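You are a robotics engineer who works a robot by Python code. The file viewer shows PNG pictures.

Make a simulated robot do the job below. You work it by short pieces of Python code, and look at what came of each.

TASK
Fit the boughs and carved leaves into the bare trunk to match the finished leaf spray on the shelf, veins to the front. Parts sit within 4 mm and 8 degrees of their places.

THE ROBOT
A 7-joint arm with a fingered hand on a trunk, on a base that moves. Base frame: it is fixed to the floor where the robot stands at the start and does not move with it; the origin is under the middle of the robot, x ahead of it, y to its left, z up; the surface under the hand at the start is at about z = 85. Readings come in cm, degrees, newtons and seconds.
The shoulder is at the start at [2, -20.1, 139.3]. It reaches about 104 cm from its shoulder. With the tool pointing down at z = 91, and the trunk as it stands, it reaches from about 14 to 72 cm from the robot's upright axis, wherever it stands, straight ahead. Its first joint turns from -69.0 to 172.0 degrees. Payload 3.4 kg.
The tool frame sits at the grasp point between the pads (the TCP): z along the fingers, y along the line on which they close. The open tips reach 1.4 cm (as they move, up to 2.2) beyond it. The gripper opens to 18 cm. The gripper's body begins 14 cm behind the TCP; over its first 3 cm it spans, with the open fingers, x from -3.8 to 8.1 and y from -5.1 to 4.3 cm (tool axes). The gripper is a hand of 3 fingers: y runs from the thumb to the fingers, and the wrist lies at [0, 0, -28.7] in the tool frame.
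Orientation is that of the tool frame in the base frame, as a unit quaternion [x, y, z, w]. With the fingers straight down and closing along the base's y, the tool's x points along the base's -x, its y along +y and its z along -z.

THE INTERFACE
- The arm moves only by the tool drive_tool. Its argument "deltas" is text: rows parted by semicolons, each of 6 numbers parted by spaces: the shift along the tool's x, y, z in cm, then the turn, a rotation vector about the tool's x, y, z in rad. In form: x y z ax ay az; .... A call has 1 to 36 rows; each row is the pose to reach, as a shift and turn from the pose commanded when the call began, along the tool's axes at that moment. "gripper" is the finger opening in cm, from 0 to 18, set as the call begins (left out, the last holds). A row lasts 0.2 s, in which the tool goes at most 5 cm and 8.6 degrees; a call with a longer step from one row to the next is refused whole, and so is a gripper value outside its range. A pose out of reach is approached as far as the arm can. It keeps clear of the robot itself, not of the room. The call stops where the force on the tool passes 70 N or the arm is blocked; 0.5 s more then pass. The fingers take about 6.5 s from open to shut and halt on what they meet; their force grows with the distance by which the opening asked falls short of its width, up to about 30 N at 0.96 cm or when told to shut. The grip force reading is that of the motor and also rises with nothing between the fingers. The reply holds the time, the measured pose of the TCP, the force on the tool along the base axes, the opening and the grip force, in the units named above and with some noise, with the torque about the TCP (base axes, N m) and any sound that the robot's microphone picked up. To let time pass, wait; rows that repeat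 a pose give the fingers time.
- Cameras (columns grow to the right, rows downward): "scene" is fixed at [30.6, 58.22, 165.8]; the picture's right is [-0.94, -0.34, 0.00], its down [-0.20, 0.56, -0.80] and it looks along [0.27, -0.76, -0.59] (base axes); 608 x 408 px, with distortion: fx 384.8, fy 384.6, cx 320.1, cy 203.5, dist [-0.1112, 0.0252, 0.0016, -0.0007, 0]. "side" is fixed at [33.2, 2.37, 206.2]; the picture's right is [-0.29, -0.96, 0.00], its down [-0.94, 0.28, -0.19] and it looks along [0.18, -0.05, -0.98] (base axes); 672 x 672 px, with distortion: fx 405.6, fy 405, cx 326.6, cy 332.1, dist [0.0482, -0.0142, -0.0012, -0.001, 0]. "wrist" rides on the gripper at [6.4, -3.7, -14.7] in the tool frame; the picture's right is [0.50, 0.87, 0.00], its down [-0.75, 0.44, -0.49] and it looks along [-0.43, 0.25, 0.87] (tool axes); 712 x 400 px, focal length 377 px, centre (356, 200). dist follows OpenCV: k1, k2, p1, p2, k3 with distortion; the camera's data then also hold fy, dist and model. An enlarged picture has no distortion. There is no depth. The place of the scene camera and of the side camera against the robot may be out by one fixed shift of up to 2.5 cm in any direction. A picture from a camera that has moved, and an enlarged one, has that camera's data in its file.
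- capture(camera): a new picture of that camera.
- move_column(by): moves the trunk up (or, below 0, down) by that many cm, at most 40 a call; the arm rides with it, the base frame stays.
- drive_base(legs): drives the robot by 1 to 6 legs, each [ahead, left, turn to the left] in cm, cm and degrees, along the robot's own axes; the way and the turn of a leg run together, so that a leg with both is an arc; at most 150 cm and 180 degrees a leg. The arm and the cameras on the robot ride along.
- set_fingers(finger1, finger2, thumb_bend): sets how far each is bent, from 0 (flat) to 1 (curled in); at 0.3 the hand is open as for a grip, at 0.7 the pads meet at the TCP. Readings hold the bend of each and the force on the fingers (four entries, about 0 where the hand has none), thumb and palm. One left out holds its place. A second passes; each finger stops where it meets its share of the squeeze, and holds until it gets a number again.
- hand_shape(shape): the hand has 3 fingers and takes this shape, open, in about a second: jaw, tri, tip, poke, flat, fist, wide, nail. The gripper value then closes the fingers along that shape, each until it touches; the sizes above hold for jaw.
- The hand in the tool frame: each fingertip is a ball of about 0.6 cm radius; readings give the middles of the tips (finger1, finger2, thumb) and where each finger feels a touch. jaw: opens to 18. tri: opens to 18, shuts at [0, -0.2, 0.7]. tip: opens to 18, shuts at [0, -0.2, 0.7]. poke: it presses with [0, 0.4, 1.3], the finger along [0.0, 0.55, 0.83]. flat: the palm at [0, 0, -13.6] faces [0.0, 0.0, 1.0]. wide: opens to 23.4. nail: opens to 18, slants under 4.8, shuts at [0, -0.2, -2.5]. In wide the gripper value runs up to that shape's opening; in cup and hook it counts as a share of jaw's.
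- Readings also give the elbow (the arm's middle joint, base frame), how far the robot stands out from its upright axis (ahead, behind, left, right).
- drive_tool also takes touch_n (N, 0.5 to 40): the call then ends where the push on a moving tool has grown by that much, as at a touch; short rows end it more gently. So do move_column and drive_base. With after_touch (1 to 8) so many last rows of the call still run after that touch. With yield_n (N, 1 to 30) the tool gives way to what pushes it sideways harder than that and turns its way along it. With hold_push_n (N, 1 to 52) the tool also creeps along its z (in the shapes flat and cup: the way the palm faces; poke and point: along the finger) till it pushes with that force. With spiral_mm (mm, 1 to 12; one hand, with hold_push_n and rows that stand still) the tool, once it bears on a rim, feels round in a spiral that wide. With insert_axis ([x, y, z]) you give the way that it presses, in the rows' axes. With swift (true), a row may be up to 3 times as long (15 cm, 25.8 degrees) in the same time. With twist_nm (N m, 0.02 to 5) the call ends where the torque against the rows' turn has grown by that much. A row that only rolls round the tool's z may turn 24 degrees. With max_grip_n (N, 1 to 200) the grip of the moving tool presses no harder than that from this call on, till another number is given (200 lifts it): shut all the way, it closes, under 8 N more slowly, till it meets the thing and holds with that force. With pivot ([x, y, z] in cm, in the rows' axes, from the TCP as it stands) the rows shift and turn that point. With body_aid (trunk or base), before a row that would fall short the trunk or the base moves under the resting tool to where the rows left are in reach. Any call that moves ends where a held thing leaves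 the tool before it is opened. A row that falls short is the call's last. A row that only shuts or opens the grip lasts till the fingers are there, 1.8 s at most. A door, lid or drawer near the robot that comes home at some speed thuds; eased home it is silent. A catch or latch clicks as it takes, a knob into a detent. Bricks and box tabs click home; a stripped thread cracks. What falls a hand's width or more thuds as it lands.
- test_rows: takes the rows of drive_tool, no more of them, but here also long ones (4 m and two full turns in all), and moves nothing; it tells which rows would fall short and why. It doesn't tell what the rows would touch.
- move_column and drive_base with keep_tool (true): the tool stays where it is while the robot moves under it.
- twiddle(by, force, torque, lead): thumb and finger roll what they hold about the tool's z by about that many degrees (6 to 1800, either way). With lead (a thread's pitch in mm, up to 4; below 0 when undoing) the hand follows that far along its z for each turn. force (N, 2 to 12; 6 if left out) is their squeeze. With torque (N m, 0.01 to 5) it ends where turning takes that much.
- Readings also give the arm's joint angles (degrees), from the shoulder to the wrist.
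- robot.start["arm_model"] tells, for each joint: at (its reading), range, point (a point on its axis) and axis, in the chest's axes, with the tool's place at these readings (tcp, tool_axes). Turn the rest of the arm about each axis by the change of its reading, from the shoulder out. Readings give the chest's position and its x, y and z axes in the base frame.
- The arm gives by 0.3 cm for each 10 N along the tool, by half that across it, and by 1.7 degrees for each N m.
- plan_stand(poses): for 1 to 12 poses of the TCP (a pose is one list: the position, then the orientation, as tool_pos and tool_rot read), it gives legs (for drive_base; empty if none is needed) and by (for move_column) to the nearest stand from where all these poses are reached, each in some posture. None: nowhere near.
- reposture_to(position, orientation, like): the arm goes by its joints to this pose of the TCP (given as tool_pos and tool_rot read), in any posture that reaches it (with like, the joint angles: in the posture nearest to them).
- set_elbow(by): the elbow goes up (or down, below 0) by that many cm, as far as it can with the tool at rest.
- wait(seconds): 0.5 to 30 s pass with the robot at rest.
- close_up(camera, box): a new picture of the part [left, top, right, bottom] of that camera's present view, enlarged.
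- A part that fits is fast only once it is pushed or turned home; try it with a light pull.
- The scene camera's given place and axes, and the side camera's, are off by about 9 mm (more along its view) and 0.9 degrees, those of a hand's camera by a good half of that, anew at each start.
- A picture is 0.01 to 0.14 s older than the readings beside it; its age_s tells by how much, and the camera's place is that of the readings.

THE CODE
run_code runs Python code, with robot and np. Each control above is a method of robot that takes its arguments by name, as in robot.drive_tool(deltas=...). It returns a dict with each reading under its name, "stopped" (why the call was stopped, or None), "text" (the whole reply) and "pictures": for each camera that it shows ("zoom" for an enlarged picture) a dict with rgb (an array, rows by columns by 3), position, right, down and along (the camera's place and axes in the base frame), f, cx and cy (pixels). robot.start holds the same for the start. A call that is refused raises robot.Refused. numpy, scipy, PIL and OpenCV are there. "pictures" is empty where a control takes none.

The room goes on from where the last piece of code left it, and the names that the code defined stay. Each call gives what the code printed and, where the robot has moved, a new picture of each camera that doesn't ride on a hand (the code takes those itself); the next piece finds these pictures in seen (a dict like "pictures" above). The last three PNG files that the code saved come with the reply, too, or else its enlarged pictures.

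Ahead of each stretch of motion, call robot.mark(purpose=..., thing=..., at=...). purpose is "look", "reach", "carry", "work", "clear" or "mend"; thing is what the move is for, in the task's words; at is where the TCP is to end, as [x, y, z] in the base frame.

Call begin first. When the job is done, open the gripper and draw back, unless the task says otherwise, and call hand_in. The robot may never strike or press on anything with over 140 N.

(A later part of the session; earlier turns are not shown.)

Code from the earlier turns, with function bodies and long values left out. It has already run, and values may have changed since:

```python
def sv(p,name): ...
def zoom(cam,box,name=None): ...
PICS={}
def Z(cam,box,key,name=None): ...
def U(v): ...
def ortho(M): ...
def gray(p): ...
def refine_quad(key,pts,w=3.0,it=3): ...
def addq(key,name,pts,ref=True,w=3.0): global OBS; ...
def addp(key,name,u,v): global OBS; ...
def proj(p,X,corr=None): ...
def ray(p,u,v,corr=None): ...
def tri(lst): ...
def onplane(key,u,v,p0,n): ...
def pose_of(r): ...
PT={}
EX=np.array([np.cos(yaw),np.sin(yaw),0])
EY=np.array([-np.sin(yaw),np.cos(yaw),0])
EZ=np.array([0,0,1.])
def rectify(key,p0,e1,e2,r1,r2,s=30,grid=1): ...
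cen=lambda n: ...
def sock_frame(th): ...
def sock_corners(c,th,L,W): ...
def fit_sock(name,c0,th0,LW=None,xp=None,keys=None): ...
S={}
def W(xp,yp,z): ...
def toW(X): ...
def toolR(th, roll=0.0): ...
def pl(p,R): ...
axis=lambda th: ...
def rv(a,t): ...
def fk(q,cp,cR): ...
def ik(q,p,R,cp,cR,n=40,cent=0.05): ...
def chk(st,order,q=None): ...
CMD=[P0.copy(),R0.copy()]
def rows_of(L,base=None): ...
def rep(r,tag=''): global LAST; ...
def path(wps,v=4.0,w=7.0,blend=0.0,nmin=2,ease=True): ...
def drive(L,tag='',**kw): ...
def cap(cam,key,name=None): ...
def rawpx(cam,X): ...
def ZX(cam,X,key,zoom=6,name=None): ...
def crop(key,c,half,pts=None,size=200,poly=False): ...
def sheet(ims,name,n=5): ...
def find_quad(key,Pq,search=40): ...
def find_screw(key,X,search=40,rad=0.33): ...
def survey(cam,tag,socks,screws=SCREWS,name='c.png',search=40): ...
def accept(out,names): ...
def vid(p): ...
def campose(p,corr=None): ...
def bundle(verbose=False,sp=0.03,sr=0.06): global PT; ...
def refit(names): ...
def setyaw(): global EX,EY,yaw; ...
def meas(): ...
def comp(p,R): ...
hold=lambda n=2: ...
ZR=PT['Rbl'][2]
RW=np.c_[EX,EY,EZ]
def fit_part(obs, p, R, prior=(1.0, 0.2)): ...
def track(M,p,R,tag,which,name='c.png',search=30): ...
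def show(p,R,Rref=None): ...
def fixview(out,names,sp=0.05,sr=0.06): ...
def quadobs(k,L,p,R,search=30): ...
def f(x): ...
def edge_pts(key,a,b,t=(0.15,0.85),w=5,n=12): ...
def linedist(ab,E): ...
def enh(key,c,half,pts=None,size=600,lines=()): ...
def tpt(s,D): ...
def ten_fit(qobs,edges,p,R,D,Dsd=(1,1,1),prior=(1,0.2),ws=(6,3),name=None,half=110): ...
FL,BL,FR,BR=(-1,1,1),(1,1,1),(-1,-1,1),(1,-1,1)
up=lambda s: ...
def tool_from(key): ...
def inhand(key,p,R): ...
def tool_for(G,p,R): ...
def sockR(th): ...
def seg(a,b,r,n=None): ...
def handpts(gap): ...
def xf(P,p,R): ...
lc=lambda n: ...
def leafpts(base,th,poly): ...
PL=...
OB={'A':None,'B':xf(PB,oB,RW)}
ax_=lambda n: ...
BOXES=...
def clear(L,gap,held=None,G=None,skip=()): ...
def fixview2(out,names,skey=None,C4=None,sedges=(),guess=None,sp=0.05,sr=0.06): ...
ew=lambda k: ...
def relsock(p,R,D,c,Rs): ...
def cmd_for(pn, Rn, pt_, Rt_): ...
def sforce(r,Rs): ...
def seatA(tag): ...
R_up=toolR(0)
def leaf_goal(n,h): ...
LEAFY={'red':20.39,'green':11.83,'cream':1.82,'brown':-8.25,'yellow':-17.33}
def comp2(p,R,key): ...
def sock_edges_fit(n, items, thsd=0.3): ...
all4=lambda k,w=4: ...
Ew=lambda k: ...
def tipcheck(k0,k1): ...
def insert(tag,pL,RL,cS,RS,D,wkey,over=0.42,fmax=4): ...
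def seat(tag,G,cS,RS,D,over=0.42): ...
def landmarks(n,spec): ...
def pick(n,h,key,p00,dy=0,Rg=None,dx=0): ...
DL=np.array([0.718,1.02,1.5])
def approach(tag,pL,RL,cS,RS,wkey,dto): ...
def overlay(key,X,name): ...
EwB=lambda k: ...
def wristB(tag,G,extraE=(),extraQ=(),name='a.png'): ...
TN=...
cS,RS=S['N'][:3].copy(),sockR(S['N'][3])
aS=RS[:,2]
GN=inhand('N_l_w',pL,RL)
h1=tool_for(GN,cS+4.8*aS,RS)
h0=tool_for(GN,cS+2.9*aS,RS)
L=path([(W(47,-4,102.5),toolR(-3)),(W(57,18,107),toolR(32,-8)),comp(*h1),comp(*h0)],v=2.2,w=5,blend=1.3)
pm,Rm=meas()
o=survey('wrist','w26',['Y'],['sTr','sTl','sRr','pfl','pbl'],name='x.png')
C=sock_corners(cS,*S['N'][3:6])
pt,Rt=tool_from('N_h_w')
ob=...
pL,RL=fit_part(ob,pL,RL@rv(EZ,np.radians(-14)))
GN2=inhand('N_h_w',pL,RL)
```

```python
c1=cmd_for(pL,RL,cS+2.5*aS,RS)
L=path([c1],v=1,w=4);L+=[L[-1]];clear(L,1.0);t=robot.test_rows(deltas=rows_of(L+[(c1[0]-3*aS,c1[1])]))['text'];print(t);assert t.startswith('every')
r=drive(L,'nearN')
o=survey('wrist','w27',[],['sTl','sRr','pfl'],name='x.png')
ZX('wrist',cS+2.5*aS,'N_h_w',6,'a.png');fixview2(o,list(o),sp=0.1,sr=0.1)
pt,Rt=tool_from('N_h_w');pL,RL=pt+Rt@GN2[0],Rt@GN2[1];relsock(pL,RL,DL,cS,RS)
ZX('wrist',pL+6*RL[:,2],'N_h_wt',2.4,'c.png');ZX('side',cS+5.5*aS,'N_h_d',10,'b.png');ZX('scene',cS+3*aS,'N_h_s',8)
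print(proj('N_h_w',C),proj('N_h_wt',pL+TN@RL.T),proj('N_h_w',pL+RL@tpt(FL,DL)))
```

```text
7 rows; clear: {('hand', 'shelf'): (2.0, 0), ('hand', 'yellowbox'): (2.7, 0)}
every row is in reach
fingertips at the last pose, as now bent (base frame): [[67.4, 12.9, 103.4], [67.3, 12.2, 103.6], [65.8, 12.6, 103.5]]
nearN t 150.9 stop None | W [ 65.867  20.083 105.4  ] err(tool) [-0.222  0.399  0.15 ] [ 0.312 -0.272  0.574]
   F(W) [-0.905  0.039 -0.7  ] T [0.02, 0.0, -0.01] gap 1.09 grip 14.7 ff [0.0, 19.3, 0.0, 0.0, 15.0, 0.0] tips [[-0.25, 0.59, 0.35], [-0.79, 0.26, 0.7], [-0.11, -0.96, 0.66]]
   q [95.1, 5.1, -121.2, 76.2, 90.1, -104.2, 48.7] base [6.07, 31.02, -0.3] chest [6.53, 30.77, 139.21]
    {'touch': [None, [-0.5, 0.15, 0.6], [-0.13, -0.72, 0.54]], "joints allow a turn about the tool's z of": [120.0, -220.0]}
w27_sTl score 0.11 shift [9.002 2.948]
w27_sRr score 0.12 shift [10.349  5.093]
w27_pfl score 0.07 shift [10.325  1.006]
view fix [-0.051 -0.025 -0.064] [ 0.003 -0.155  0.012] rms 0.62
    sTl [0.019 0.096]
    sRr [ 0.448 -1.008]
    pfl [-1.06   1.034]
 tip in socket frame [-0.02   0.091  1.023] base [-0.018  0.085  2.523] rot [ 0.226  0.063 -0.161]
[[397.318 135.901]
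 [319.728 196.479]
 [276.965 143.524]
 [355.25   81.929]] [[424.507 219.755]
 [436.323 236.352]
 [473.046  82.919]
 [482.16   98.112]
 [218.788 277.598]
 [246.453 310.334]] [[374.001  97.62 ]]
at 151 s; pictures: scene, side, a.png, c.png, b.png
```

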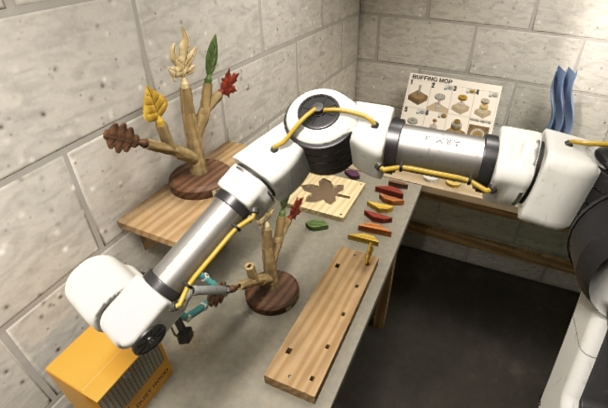

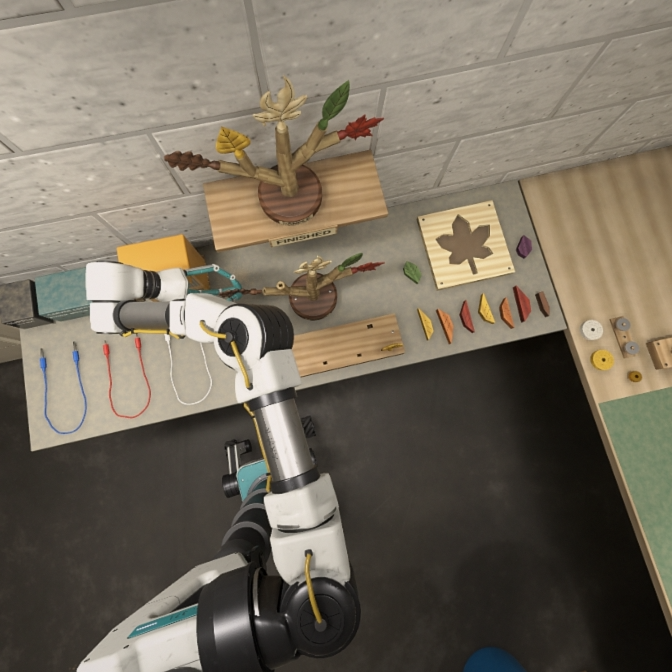

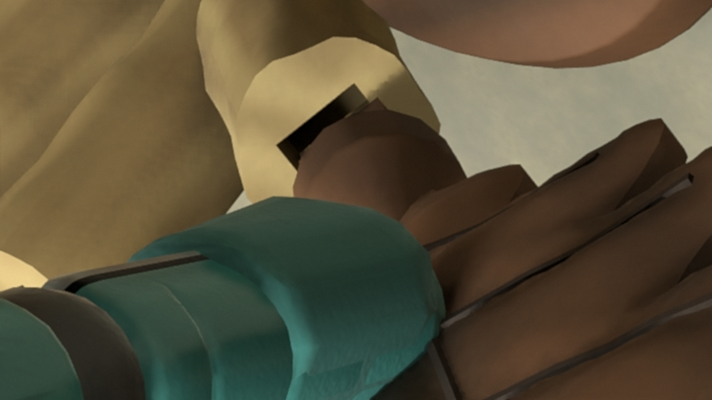

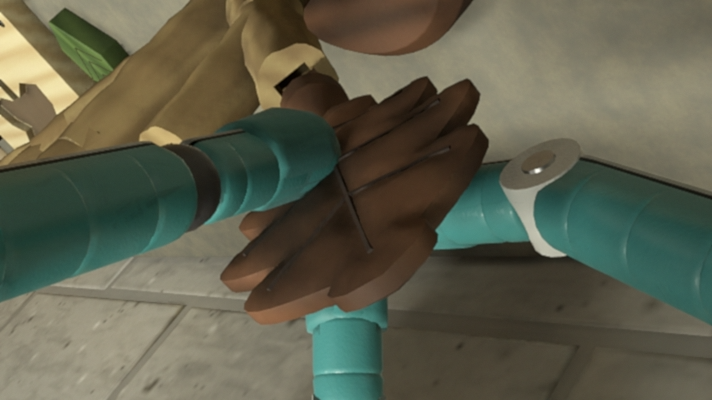

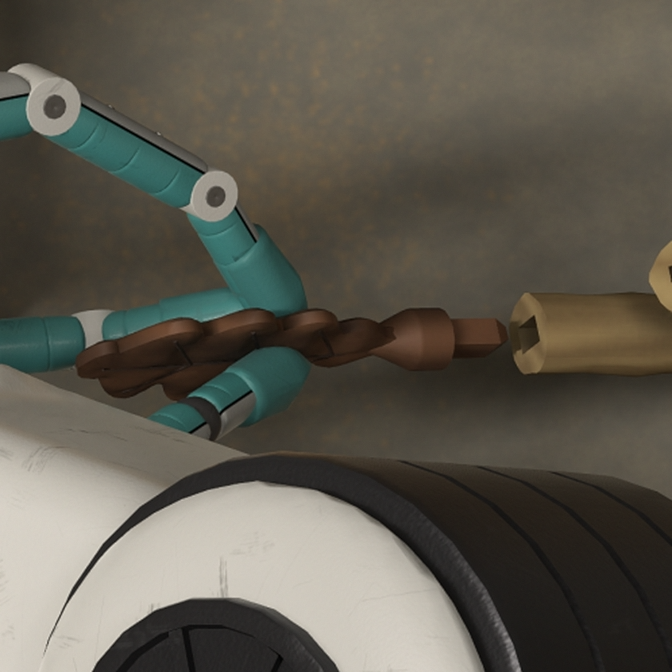

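```python
fixview2(o,list(o),'N_h_w',C,[(3,2,(.1,.9)),(3,0,(.08,.3)),(2,1,(.08,.35))],(3,(354,83)),sp=0.15,sr=0.15)
pt,Rt=tool_from('N_h_w');pL,RL=pt+Rt@GN2[0],Rt@GN2[1]
ob=[('N_h_w',np.array([tpt(FL,DL)]),np.array([(377,97)])),('N_h_wt',TN[[1,3,4]],np.array([(438,237),(481,96),(219,277)]))]
E=[('N_h_d',c,up(c),(.1,.5)) for c in (FL,FR,BR)]+[('N_h_d',FR,BR,(.2,.8)),('N_h_s',FR,BR,(.15,.7)),('N_h_s',FR,up(FR),(.1,.4))]
pL,RL,_=ten_fit(ob,E,pL,RL,DL,Dsd=(.003,.003,.02),prior=(.3,.02),ws=(4,3),name='a.png',half=130);relsock(pL,RL,DL,cS,RS)
for k in ['N_h_d']: print(quadobs(k,C,np.zeros(3),np.eye(3))[0])
```

```text
view fix [-0.023 -0.049 -0.055] [-0.026 -0.196  0.03 ] rms 0.28
   sock edge 3 2 0.06 0.19
   sock edge 3 0 -0.00 0.04
   sock edge 2 1 -0.01 0.02
    sTl [-0.393  0.085]
    sRr [ 0.352 -0.839]
    pfl [-0.515  0.934]
D [0.718 1.02  1.514] sd [0.004 0.02  0.017] [0.09  0.098 0.245] [0.003 0.003 0.023]
   N_h_d (-1, 1, 1) (-1, 1, 0) 0.20 0.16
   N_h_d (-1, -1, 1) (-1, -1, 0) -0.21 0.02
   N_h_d (1, -1, 1) (1, -1, 0) 0.18 0.05
   N_h_d (-1, -1, 1) (1, -1, 1) -0.16 0.12
   N_h_s (-1, -1, 1) (1, -1, 1) 0.15 0.67
   N_h_s (-1, -1, 1) (-1, -1, 0) 0.27 0.04
   N_h_w [ 0.  -3.4]
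   N_h_wt [-0.7 -0.9  2.6  0.7  0.2  0.4]
 tip in socket frame [-0.046  0.159  1.075] base [-0.044  0.149  2.575] rot [ 0.372  0.068 -0.038]
N_h_d score 43 [ 4.133 -1.415] 4.3
N_h_d
at 151 s; pictures: a.png
```

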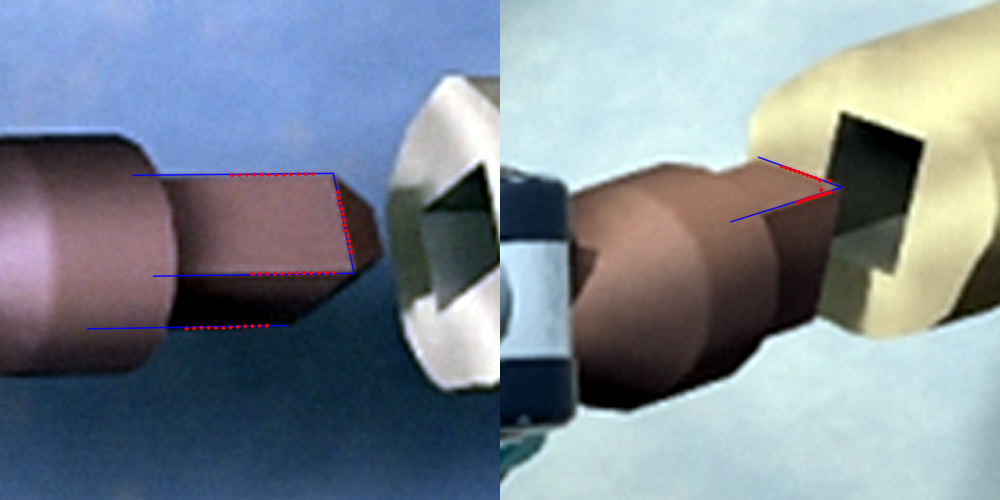

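```python
GN3,ok=insert('N',pL-0.02*RS[:,1],RL,cS,RS,DL,'N_h_w')
ZX('side',cS+4*aS,'t1',10,'a.png');ZX('scene',cS+2*aS,'t2',8,'b.png')
```

```text
insN t 153.4 stop None | W [ 65.912  18.522 104.35 ] err(tool) [-0.192  0.423  0.264] [ 0.358 -0.403  0.073]
   F(W) [ 0.16  -0.891 -0.6  ] T [-0.01, 0.0, 0.01] gap 1.09 grip 14.9 ff [0.1, 19.7, 0.1, 0.0, 15.0, 0.1] tips [[-0.25, 0.59, 0.35], [-0.79, 0.26, 0.7], [-0.11, -0.96, 0.66]]
   q [95.0, 6.0, -123.1, 77.0, 89.7, -102.8, 48.2] base [6.07, 31.02, -0.3] chest [6.54, 30.75, 139.17]
    {'touch': [None, [-0.62, 0.23, 0.59], [-0.1, -0.69, 0.64]], "joints allow a turn about the tool's z of": [120.0, -220.0]}
   F(socket) [ 0.16  -0.021 -1.074] T [-0.01  -0.009  0.005]
 tip in socket frame [ 0.016  0.018 -0.746] base [0.014 0.026 0.754] rot [-0.306 -0.057  0.516]
at 153 s; pictures: scene, side, a.png, b.png
```

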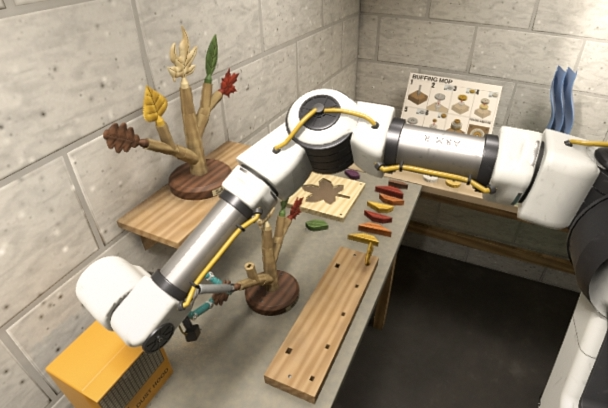

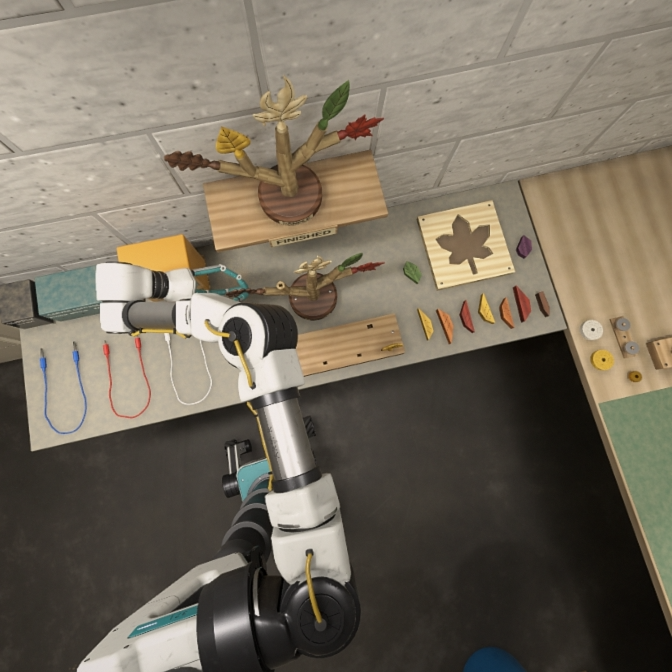

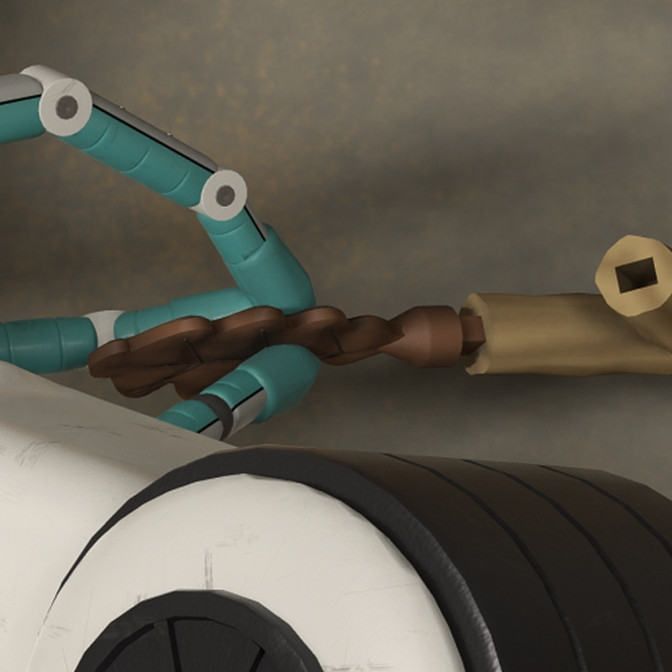

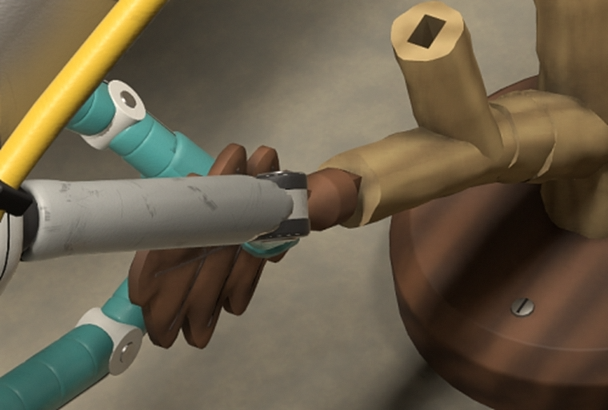

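```python
robot.mark(purpose='work',thing='press the brown leaf home',at=[float(v) for v in tool_for(GN3,cS,RS)[0]])
d=1.1
r=drive([(CMD[0]-x*aS,CMD[1]) for x in list(np.linspace(0,d,7)[1:])+[d,d]],'seatN');sforce(r,RS)
pm,Rm=meas();relsock(pm+Rm@GN3[0],Rm@GN3[1],DL,cS,RS)
ZX('side',cS+4*aS,'t1',10,'a.png')
OB['brown']=xf(PL['brown'],cS,RS)
nt=Rm.T@EX;ang=np.arctan2(-nt[0],nt[1]);dx=(cS@EX+0.5)-pm@EX;print('roll',np.degrees(ang),'dx',dx)
clear([(pm+dx*EX+t*aS,Rm@rv(EZ,ang)) for t in np.arange(0,8,.5)],4.0)
assert (RS.T@np.array(r['mean force']))[2]>2 and not r['stopped']
robot.mark(purpose='clear',thing='brown leaf',at=[float(v) for v in meas()[0]+7*aS])
L=[(CMD[0]+0.15*aS+s*dx*EX,CMD[1]@rv(EZ,s*ang)) for s in [0,0.15,0.45,0.75,1,1]]
r=drive(L,'relN',gripper=4.0)
ZX('side',cS+4*aS,'t2',10,'b.png');cap('wrist','t','c.png')
```

```text
seatN t 155.2 stop None | W [ 65.759  17.971 103.83 ] err(tool) [ 0.028  0.347 -0.058] [ 0.15  -0.445 -0.015]
   F(W) [0.329 4.031 4.2  ] T [-0.03, 0.02, -0.01] gap 1.08 grip 15.0 ff [0.0, 20.1, 0.0, 0.0, 15.5, 0.0] tips [[-0.25, 0.59, 0.35], [-0.79, 0.26, 0.7], [0.04, -1.03, 0.56]]
   q [94.7, 7.0, -123.3, 77.8, 89.1, -102.3, 48.2] base [6.07, 31.02, -0.3] chest [6.64, 31.1, 139.18]
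    {'mean force': [0.43, 4.01, 3.79], 'touch': [None, [-0.61, 0.23, 0.67], [-0.1, -0.81, 0.59]], "joints allow a turn about the tool's z of": [120.0, -220.0]}
   F(socket) [ 0.159 -0.786  5.476] T [-0.031  0.018  0.009]
 tip in socket frame [-0.111  0.132 -1.497] base [-0.118  0.139  0.003] rot [-0.26  -0.276  0.565]
roll 24.056325104182246 dx 0.44786877139462433
16 rows; clear: {('hand', 'B'): (3.5, 0), ('hand', 'brown'): (0.6, 0), ('hand', 'shelf'): (2.2, 4), ('hand', 'yellowbox'): (1.6, 5)}
relN t 156.8 stop None | W [ 66.191  17.809 103.91 ] err(tool) [-0.031  0.293  0.146] [ 0.185 -0.297  0.136]
   F(W) [ 0.213 -0.186 -0.5  ] T [0.01, 0.04, -0.01] gap 3.92 grip 0.1 ff [0.1, 0.1, 0.0, 0.0, 0.0, 0.1] tips [[2.17, 1.27, 0.78], [-2.25, 1.28, 0.65], [0.01, -2.59, 0.77]]
   q [94.1, 7.0, -122.5, 76.9, 88.3, -102.9, 71.9] base [6.07, 31.02, -0.3] chest [6.51, 30.8, 139.12]
    {"joints allow a turn about the tool's z of": [100.0, -240.0]}
at 157 s; pictures: scene, side, a.png, b.png, c.png
```

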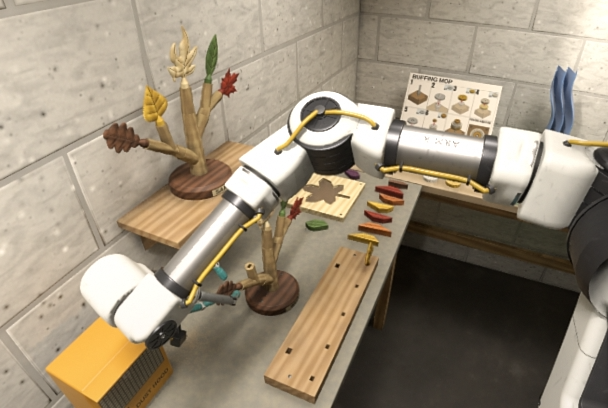

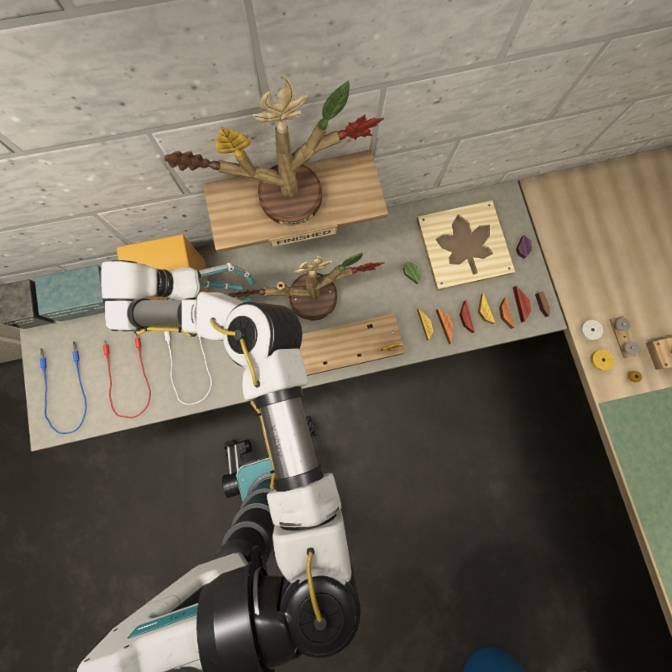

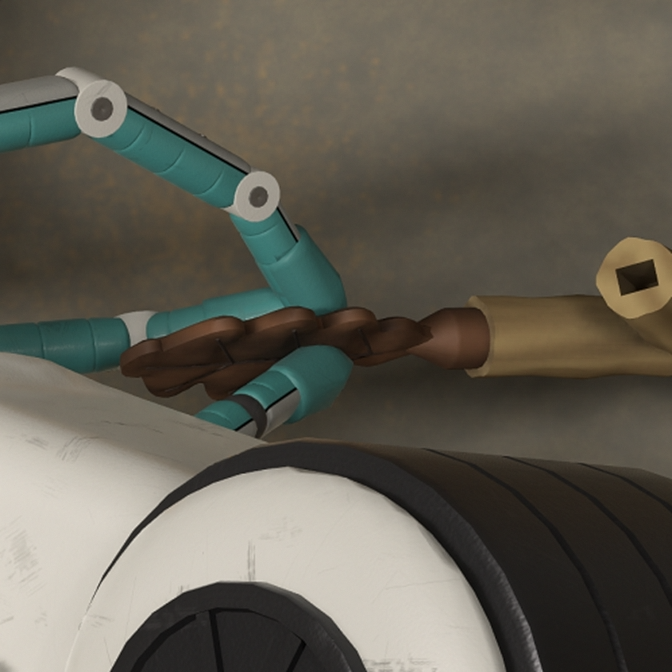

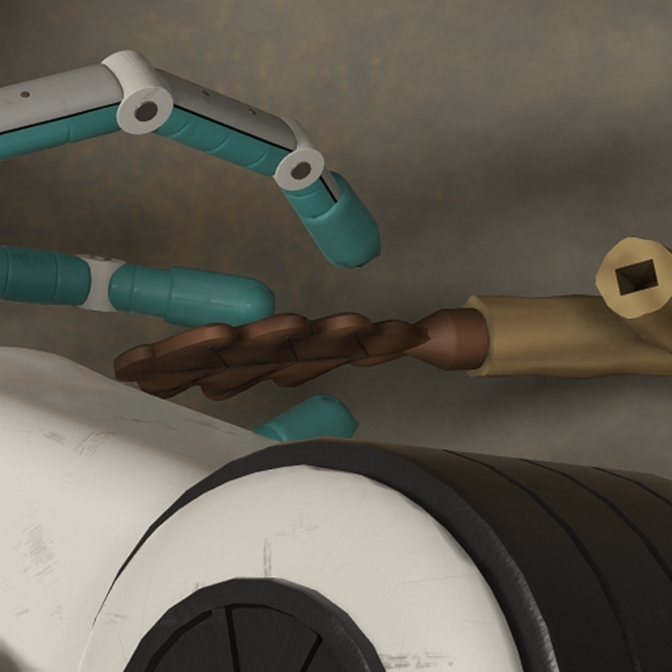

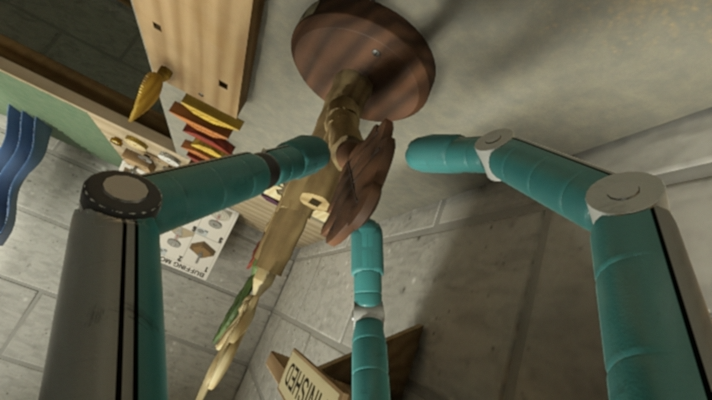

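```python
L=path([(CMD[0]+8.5*axis(45),CMD[1]),(W(57,18,111),toolR(34)),comp(leaf_goal('yellow',16)+3*EY+1*EX,toolR(3)),comp(leaf_goal('yellow',10.5),R_up)],v=2.8,blend=0.9)
dm=meas()[0]-CMD[0];Lm=[(p+dm,R) for p,R in path([(CMD[0]+8.5*axis(45),CMD[1]),(W(57,18,111),toolR(34))],v=0.5,w=1.25,blend=5)]
clear(Lm,4.0);clear(Lm[14:],4.0);clear(L[6:],4.0);print(robot.test_rows(deltas=rows_of(L+[(leaf_goal('yellow',3.8),R_up)]))['text'])
```

```text
41 rows; clear: {('hand', 'B'): (3.6, 0), ('hand', 'brown'): (0.6, 0), ('hand', 'shelf'): (2.1, 5), ('hand', 'yellowbox'): (2.2, 4)}
27 rows; clear: {('hand', 'brown'): (1.4, 0), ('hand', 'shelf'): (2.9, 0), ('hand', 'yellowbox'): (3.4, 0)}
18 rows; clear: {('hand', 'yellow'): (2.2, 17)}
every row is in reach
fingertips at the last pose, as now bent (base frame): [[45.8, -18.4, 92.1], [45.5, -22.9, 92.2], [41.8, -20.3, 92.0]]
at 157 s; pictures: scene, side
```

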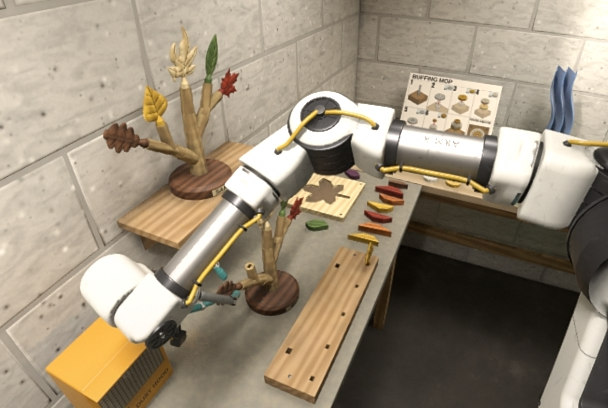

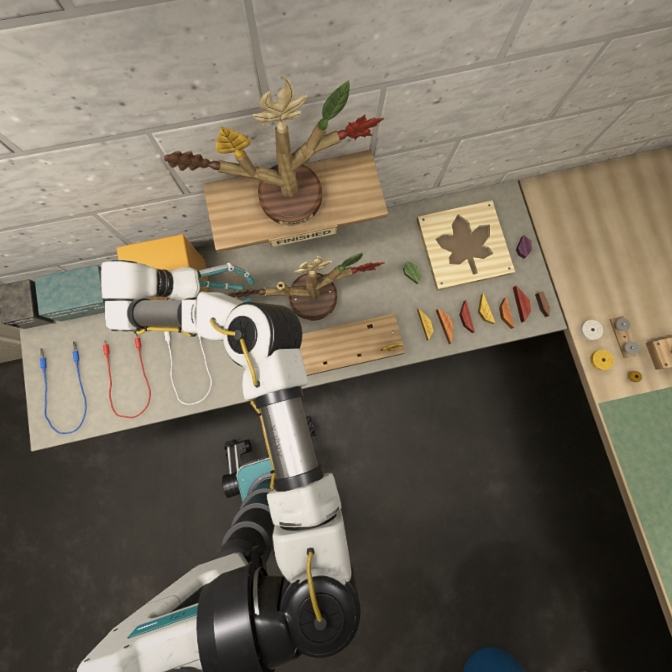

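```python
L=path([(CMD[0]+9.3*axis(45),CMD[1]),(W(57,19.5,112),toolR(34)),comp(leaf_goal('yellow',16)+3*EY+1*EX,toolR(3)),comp(leaf_goal('yellow',10.5),R_up)],v=2.8,blend=0.9)
robot.mark(purpose='reach',thing='yellow leaf in the rack',at=[float(v) for v in leaf_goal('yellow',4.2)])
r=drive(L,'toYellow')
o=survey('wrist','w28',[],['sRr','sTl','sTr','pfl'],name='x.png')
ZX('wrist',W(45.1,LEAFY['yellow'],ZR+5),'Y_pre',3.3,'a.png');sv(PICS['r_d_yellow2'],'b.png');sv(PICS['r_s_yellow2'],'c.png')
```

```text
toYellow t 162.5 stop None | W [ 45.238 -17.442  99.73 ] err(tool) [-0.239  0.127 -0.18 ] [ 0.036 -0.461  0.009]
   F(W) [0.492 0.133 0.2  ] T [0.01, -0.01, -0.01] gap 4.0 grip 0.0 ff [0.1, 0.1, 0.0, 0.1, 0.0, 0.0] tips [[2.32, 1.31, 0.7], [-2.25, 1.28, 0.65], [0.04, -2.7, 0.83]]
   q [108.1, 92.9, -124.8, 120.6, 80.0, -76.3, 32.7] base [6.07, 31.02, -0.3] chest [6.3, 30.27, 139.37]
    {"joints allow a turn about the tool's z of": [140.0, -200.0]}
w28_sRr score 0.14 shift [ 8.316 -5.967]
w28_pfl score 0.10 shift [6.625 1.459]
at 162 s; pictures: scene, side, a.png, b.png, c.png
```

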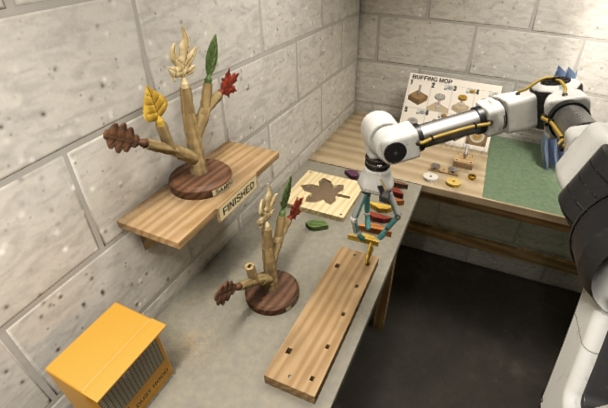

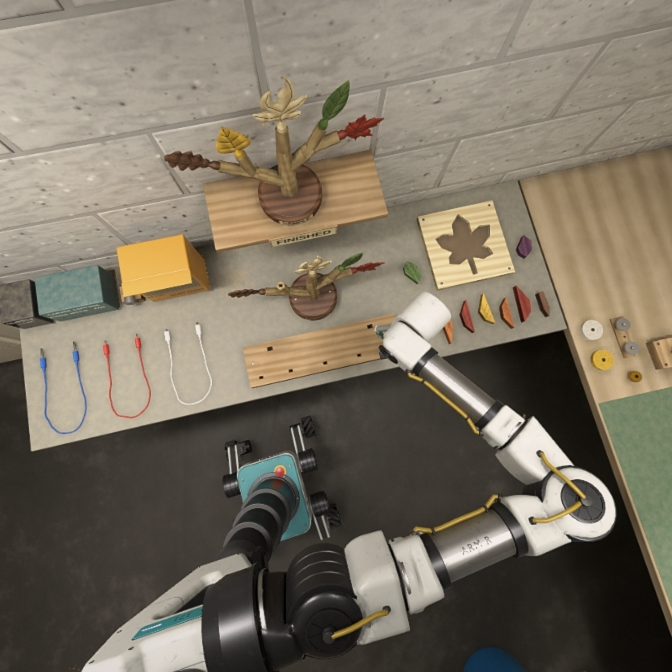

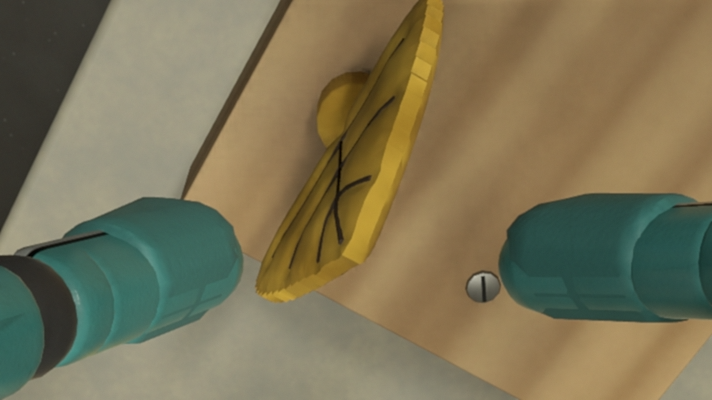

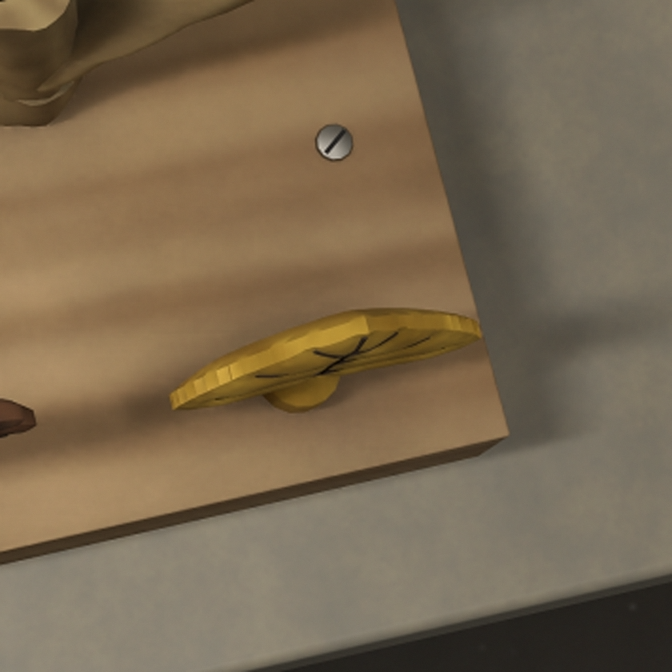

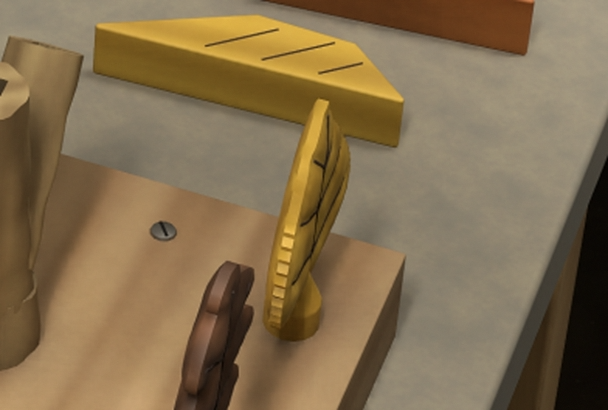

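```python
fixview2(o,['sRr','pfl'],sp=0.1,sr=0.1)
w_,d_,s_='Y_pre','r_d_yellow2','r_s_yellow2'
TY,p00=landmarks('yellow',[[(w_,342,255),(d_,368,332),(s_,329,101)],[(w_,362,264),(d_,365,316),(s_,318,98)],[(w_,370,178),(d_,314,351),(s_,315,161)],[(w_,394,97),(d_,254,376),(s_,301,225)],[(w_,290,267),(d_,430,338)],[(w_,318,262),(d_,397,333)]])
ZX('side',S['Y'][:3],'Ys_d',10);ZX('scene',S['Y'][:3],'Ys_s',10);sock_edges_fit('Y',all4('Ys_d',6)+all4('Ys_s',6))
g=leaf_goal('yellow',4.2)+0.05*EX
r=drive(path([comp2(g,R_up,'Y_pre')],v=1.6),'down yellow',gripper=3.4);off=R_up.T@(meas()[0]-g);print('off',off)
assert np.abs(off).max()<0.4 and not r['stopped']
r=drive(hold(4),'close yellow',gripper=0,max_grip_n=11);assert 0.55<r['finger_gap']<1.4
pm,Rm=meas();G=(Rm.T@(p00-pm),Rm.T@RW)
cS,RS=S['Y'][:3].copy(),sockR(S['Y'][3]);aS=RS[:,2]
robot.mark(purpose='carry',thing='yellow leaf to the upper limb of the left bough',at=[float(v) for v in tool_for(G,cS,RS)[0]])
r=drive(path([(CMD[0]+4.5*EZ,CMD[1])],v=0.9),'liftY')
pm,Rm=meas();pL,RL=pm+Rm@G[0],Rm@G[1]
o=survey('wrist','w29',[],['sRr','pfl'],name='x.png')
ZX('wrist',pL,'Y_l_w',6,'a.png');ZX('scene',pL+3.5*EZ,'Y_l_s',9,'b.png');ZX('wrist',pL+5.5*EZ,'Y_l_wt',2.2,'c.png')
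```

```text
view fix [-0.063  0.065  0.134] [ 0.032 -0.046  0.012] rms 0.59
    sRr [-0.049  0.759]
    pfl [-0.169 -0.833]
[-0.435  0.116  8.363] [0.02, 0.021, 0.003]
[-0.115  0.112  8.353] [0.024, 0.022, 0.012]
[-0.402  0.924  6.865] [0.001, 0.021, 0.022]
[-0.456  1.894  5.362] [0.015, 0.021, 0.006]
[-0.433 -1.709  5.058] [0.015, 0.015]
[-0.382 -0.752  6.751] [0.003, 0.003]
Y moved [-0.081 -0.013 -0.035] -0.00882571086743799 res [ 0.4 -0.  -0.3  0.2 -0.3  0.1  0.5 -0.1]
down yellow t 164.9 stop None | W [ 45.573 -17.359  93.03 ] err(tool) [-0.272  0.265  0.011] [ 0.002 -0.565 -0.142]
   F(W) [ 0.413 -0.173 -0.6  ] T [-0.02, 0.02, 0.03] gap 3.51 grip 0.1 ff [0.0, 0.0, 0.0, 0.1, 0.1, 0.1] tips [[2.05, 1.27, 0.7], [-1.98, 1.22, 0.7], [0.02, -2.3, 0.8]]
   q [100.5, 88.2, -128.9, 116.3, 76.3, -64.8, 34.7] base [6.07, 31.02, -0.3] chest [6.32, 30.27, 139.37]
    {"joints allow a turn about the tool's z of": [130.0, -200.0]}
off [-0.029  0.123  0.135]
close yellow t 166.9 stop None | W [ 45.634 -17.375  93.   ] err(tool) [-0.288  0.326  0.041] [ 0.164 -0.57  -0.142]
   F(W) [-1.238  0.518  0.3  ] T [-0.01, 0.07, 0.02] gap 1.25 grip 10.3 ff [7.5, 7.5, 0.1, 0.0, 13.8, 0.1] tips [[0.51, 0.57, 0.51], [-0.63, 0.68, 0.52], [-0.01, -1.09, 0.71]]
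   q [100.5, 88.1, -128.9, 116.3, 76.3, -64.8, 34.8] base [6.07, 31.02, -0.3] chest [6.3, 30.27, 139.37]
    {'mean force': [-0.2, -0.02, -0.1], 'touch': [[0.34, 0.18, 0.55], [-0.52, 0.14, 0.42], [-0.05, -0.74, 0.7]], "joints allow a turn about the tool's z of": [130.0, -200.0]}
liftY t 168.9 stop None | W [ 45.275 -17.099  97.6  ] err(tool) [-0.01  -0.033 -0.058] [ 0.002 -0.565 -0.142]
   F(W) [-0.465 -0.533  0.7  ] T [0.01, -0.03, -0.05] gap 1.21 grip 11.0 ff [8.1, 7.9, 0.0, 0.0, 14.9, 0.0] tips [[0.49, 0.54, 0.47], [-0.53, 0.5, 0.52], [0.01, -1.21, 0.68]]
   q [103.2, 91.5, -123.6, 119.6, 78.8, -72.7, 33.5] base [6.07, 31.02, -0.3] chest [6.3, 30.27, 139.37]
    {'touch': [[0.55, 0.14, 0.52], [-0.62, 0.12, 0.47], [0.01, -0.84, 0.78]], "joints allow a turn about the tool's z of": [140.0, -200.0]}
w29_sRr score 0.00 shift [-23.262  -2.25 ]
w29_pfl score 0.05 shift [-2.16   4.172]
at 169 s; pictures: scene, side, a.png, b.png, c.png
```

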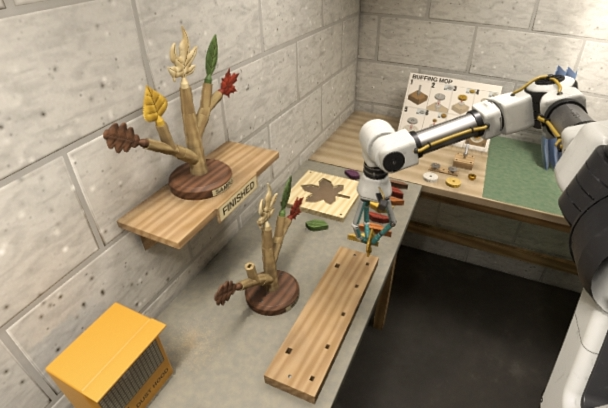

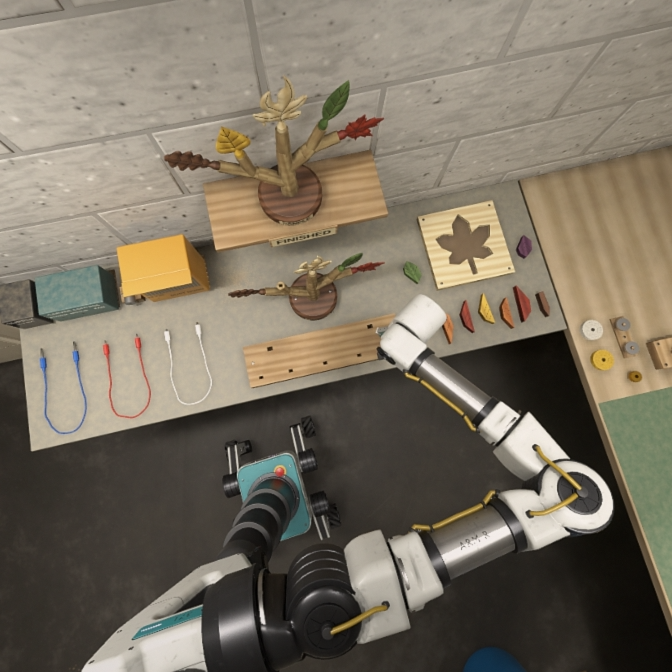

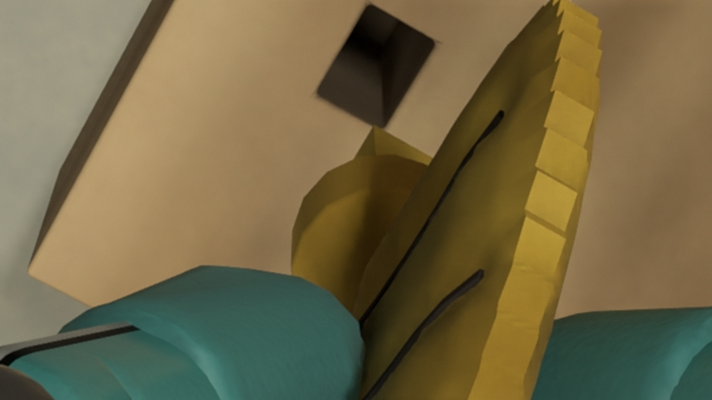

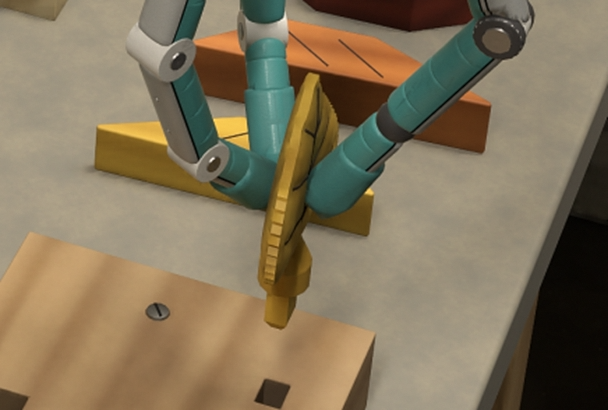

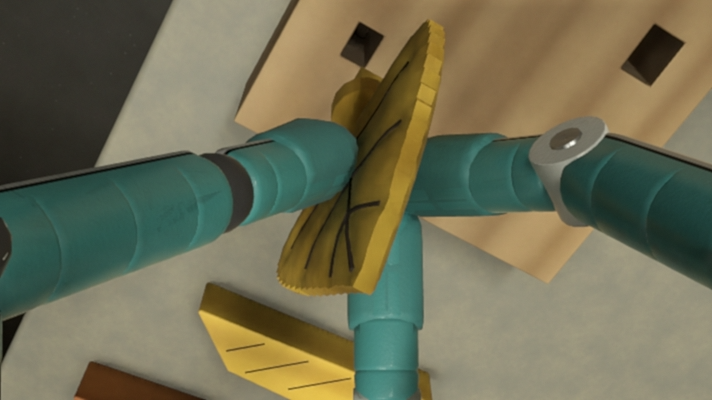

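```python
ob=[('Y_l_w',[tpt(FL,DL),TY[3]],[(374,126),(481,271)]),('Y_l_wt',TY,[(354,285),(372,294),(379,204),(400,121),(306,267),(330,277)]),('Y_l_s',[tpt(FL,DL),tpt(BL,DL),TY[0],TY[1]],[(286,324),(264,319),(319,75),(309,72)])]
HY=sock_corners(W(45.08,LEAFY['yellow']-0.05,ZR+.03),0,1.16,0.85);print(proj('Y_l_w',HY))
fixview2(o,[],'Y_l_w',HY,[(3,2,(.1,.9)),(3,0,(.1,.9)),(0,1,(.1,.9)),(2,1,(.1,.7))],(3,(367,2)),sp=0.1,sr=0.1)
pL,RL=fit_part(ob,pL,RL);show(pL,RL)
for k,Lc,uv in ob: print(k,(proj(k,pL+np.array(Lc)@RL.T)-uv).ravel().round(1))
GY=inhand('Y_l_w',pL,RL);print(GY)
def comp3(p,R): return np.array(p)-(0.3*EX-0.12*EY),ortho(CMD[1]@meas()[1].T@R)
h1=tool_for(GY,cS+4.8*aS,RS);h0=tool_for(GY,cS+2.8*aS,RS);OB['yellow']=None
L=path([(W(47,-12,102.5),toolR(1)),(W(57.5,11.5,111.5),toolR(10)),comp3(h1[0]+0.5*EY,h1[1]),comp3(*h0)],v=2.4,w=5,blend=1.1)
clear(L,1.2,PL['yellow'],GY);clear(L[:-3],1.0,PL['yellow'],GY);clear([tool_for(GY,cS+d*aS,RS) for d in np.arange(0,8,.5)],4.0);print(robot.test_rows(deltas=rows_of(L+[tool_for(GY,cS-0.6*aS,RS)]))['text'])
```

```text
[[429.732  57.831]
 [374.863 147.547]
 [307.358 109.781]
 [361.321  18.481]]
view fix [-0.059  0.116  0.158] [-0.055 -0.025 -0.025] rms 0.38
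   sock edge 3 2 -0.19 0.26
   sock edge 3 0 0.00 0.08
   sock edge 0 1 0.20 0.02
   sock edge 2 1 0.01 0.11
 fit rms px 1.29 sd [0.007 0.011 0.024] [0.062 0.056 0.196]
 pose W [ 45.174 -17.512  92.989] rot [-0.994 -0.288  0.766]
Y_l_w [-0.8  0.8  0.2 -0.1]
Y_l_wt [-0.8  2.2 -0.9  1.5 -0.6 -1.2  0.7 -1.1  1.  -3.2  0.9 -2.4]
Y_l_s [-0.4  1.6 -0.8  0.2  0.  -1.8 -0.6 -1.3]
(array([-0.134, -0.308,  4.656]), array([[ 0.011,  1.   ,  0.014],
       [ 1.   , -0.011, -0.005],
       [-0.005,  0.014, -1.   ]]))
21 rows; clear: {('hand', 'cream'): (2.3, 20), ('hand', 'shelf'): (2.9, 19), ('hand', 'sign'): (2.4, 20), ('part', 'B'): (-0.2, 20), ('part', 'cream'): (2.7, 20), ('part', 'brown'): (3.3, 20), ('part', 'rack'): (2.9, 0)}
18 rows; clear: {('hand', 'cream'): (3.2, 17), ('part', 'B'): (2.7, 17), ('part', 'cream'): (3.8, 17), ('part', 'rack'): (2.9, 0)}
16 rows; clear: {('hand', 'B'): (3.0, 0), ('hand', 'cream'): (2.0, 1), ('hand', 'brown'): (2.9, 0), ('hand', 'shelf'): (2.4, 2), ('hand', 'sign'): (1.7, 0)}
every row is in reach
fingertips at the last pose, as now bent (base frame): [[67.3, 5.5, 106.3], [67.2, 4.4, 106.5], [65.5, 5.1, 106.2]]
at 169 s; pictures: scene, side
```

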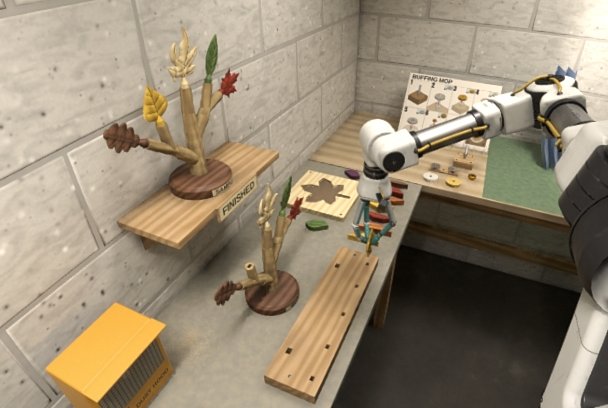

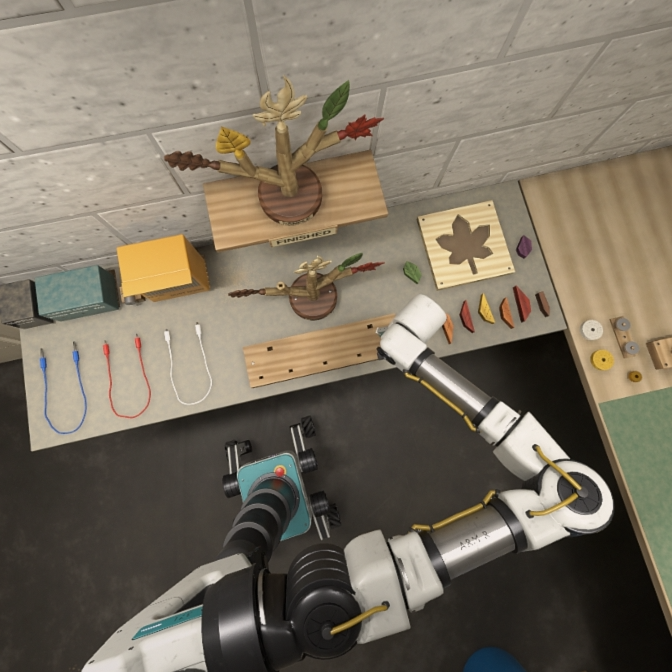

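```python
r=drive(L+[L[-1]],'carryY')
pm,Rm=meas();pL,RL=pm+Rm@GY[0],Rm@GY[1];relsock(pL,RL,DL,cS,RS)
o=survey('wrist','w30',[],['sTr','sTl','sRr','pfl','pbl'],name='x.png')
ZX('wrist',pL+5.5*RL[:,2],'Y_h_wt',2.2)
ZX('wrist',pL,'Y_h_w',6,'a.png');ZX('side',cS+5*aS,'Y_h_d',10,'b.png');ZX('scene',cS+4*aS,'Y_h_s',8,'c.png')
C=sock_corners(cS,*S['Y'][3:6]);print(proj('Y_h_w',C))
```

```text
carryY t 173.6 stop None | W [ 65.979  10.559 110.41 ] err(tool) [ 0.065  0.333 -0.117] [-0.412 -0.277 -0.044]
   F(W) [ 0.705 -0.053 -0.7  ] T [-0.03, 0.0, 0.04] gap 1.13 grip 10.4 ff [7.7, 7.6, 0.1, 0.1, 14.5, 0.0] tips [[0.53, 0.5, 0.56], [-0.53, 0.5, 0.52], [0.01, -1.21, 0.68]]
   q [102.8, 40.5, -109.1, 98.6, 93.0, -86.7, 60.6] base [6.07, 31.02, -0.3] chest [6.58, 30.53, 139.36]
    {'touch': [[0.6, 0.05, 0.57], [-0.6, 0.06, 0.51], [0.0, -0.85, 0.64]], "joints allow a turn about the tool's z of": [110.0, -230.0]}
 tip in socket frame [0.075 0.207 1.437] base [0.065 0.2   2.937] rot [ 0.283 -0.382 -0.102]
w30_sTr score 0.07 shift [35.905 -5.397]
w30_sTl score 0.11 shift [ 1.011 -3.814]
w30_sRr score 0.05 shift [-38.553   7.939]
w30_pfl score 0.09 shift [ 8.952 -3.542]
w30_pbl score 0.07 shift [ 6.016 -2.373]
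[[391.043  83.971]
 [340.658 169.342]
 [278.226 136.117]
 [327.834  49.444]]
at 174 s; pictures: scene, side, a.png, b.png, c.png
```

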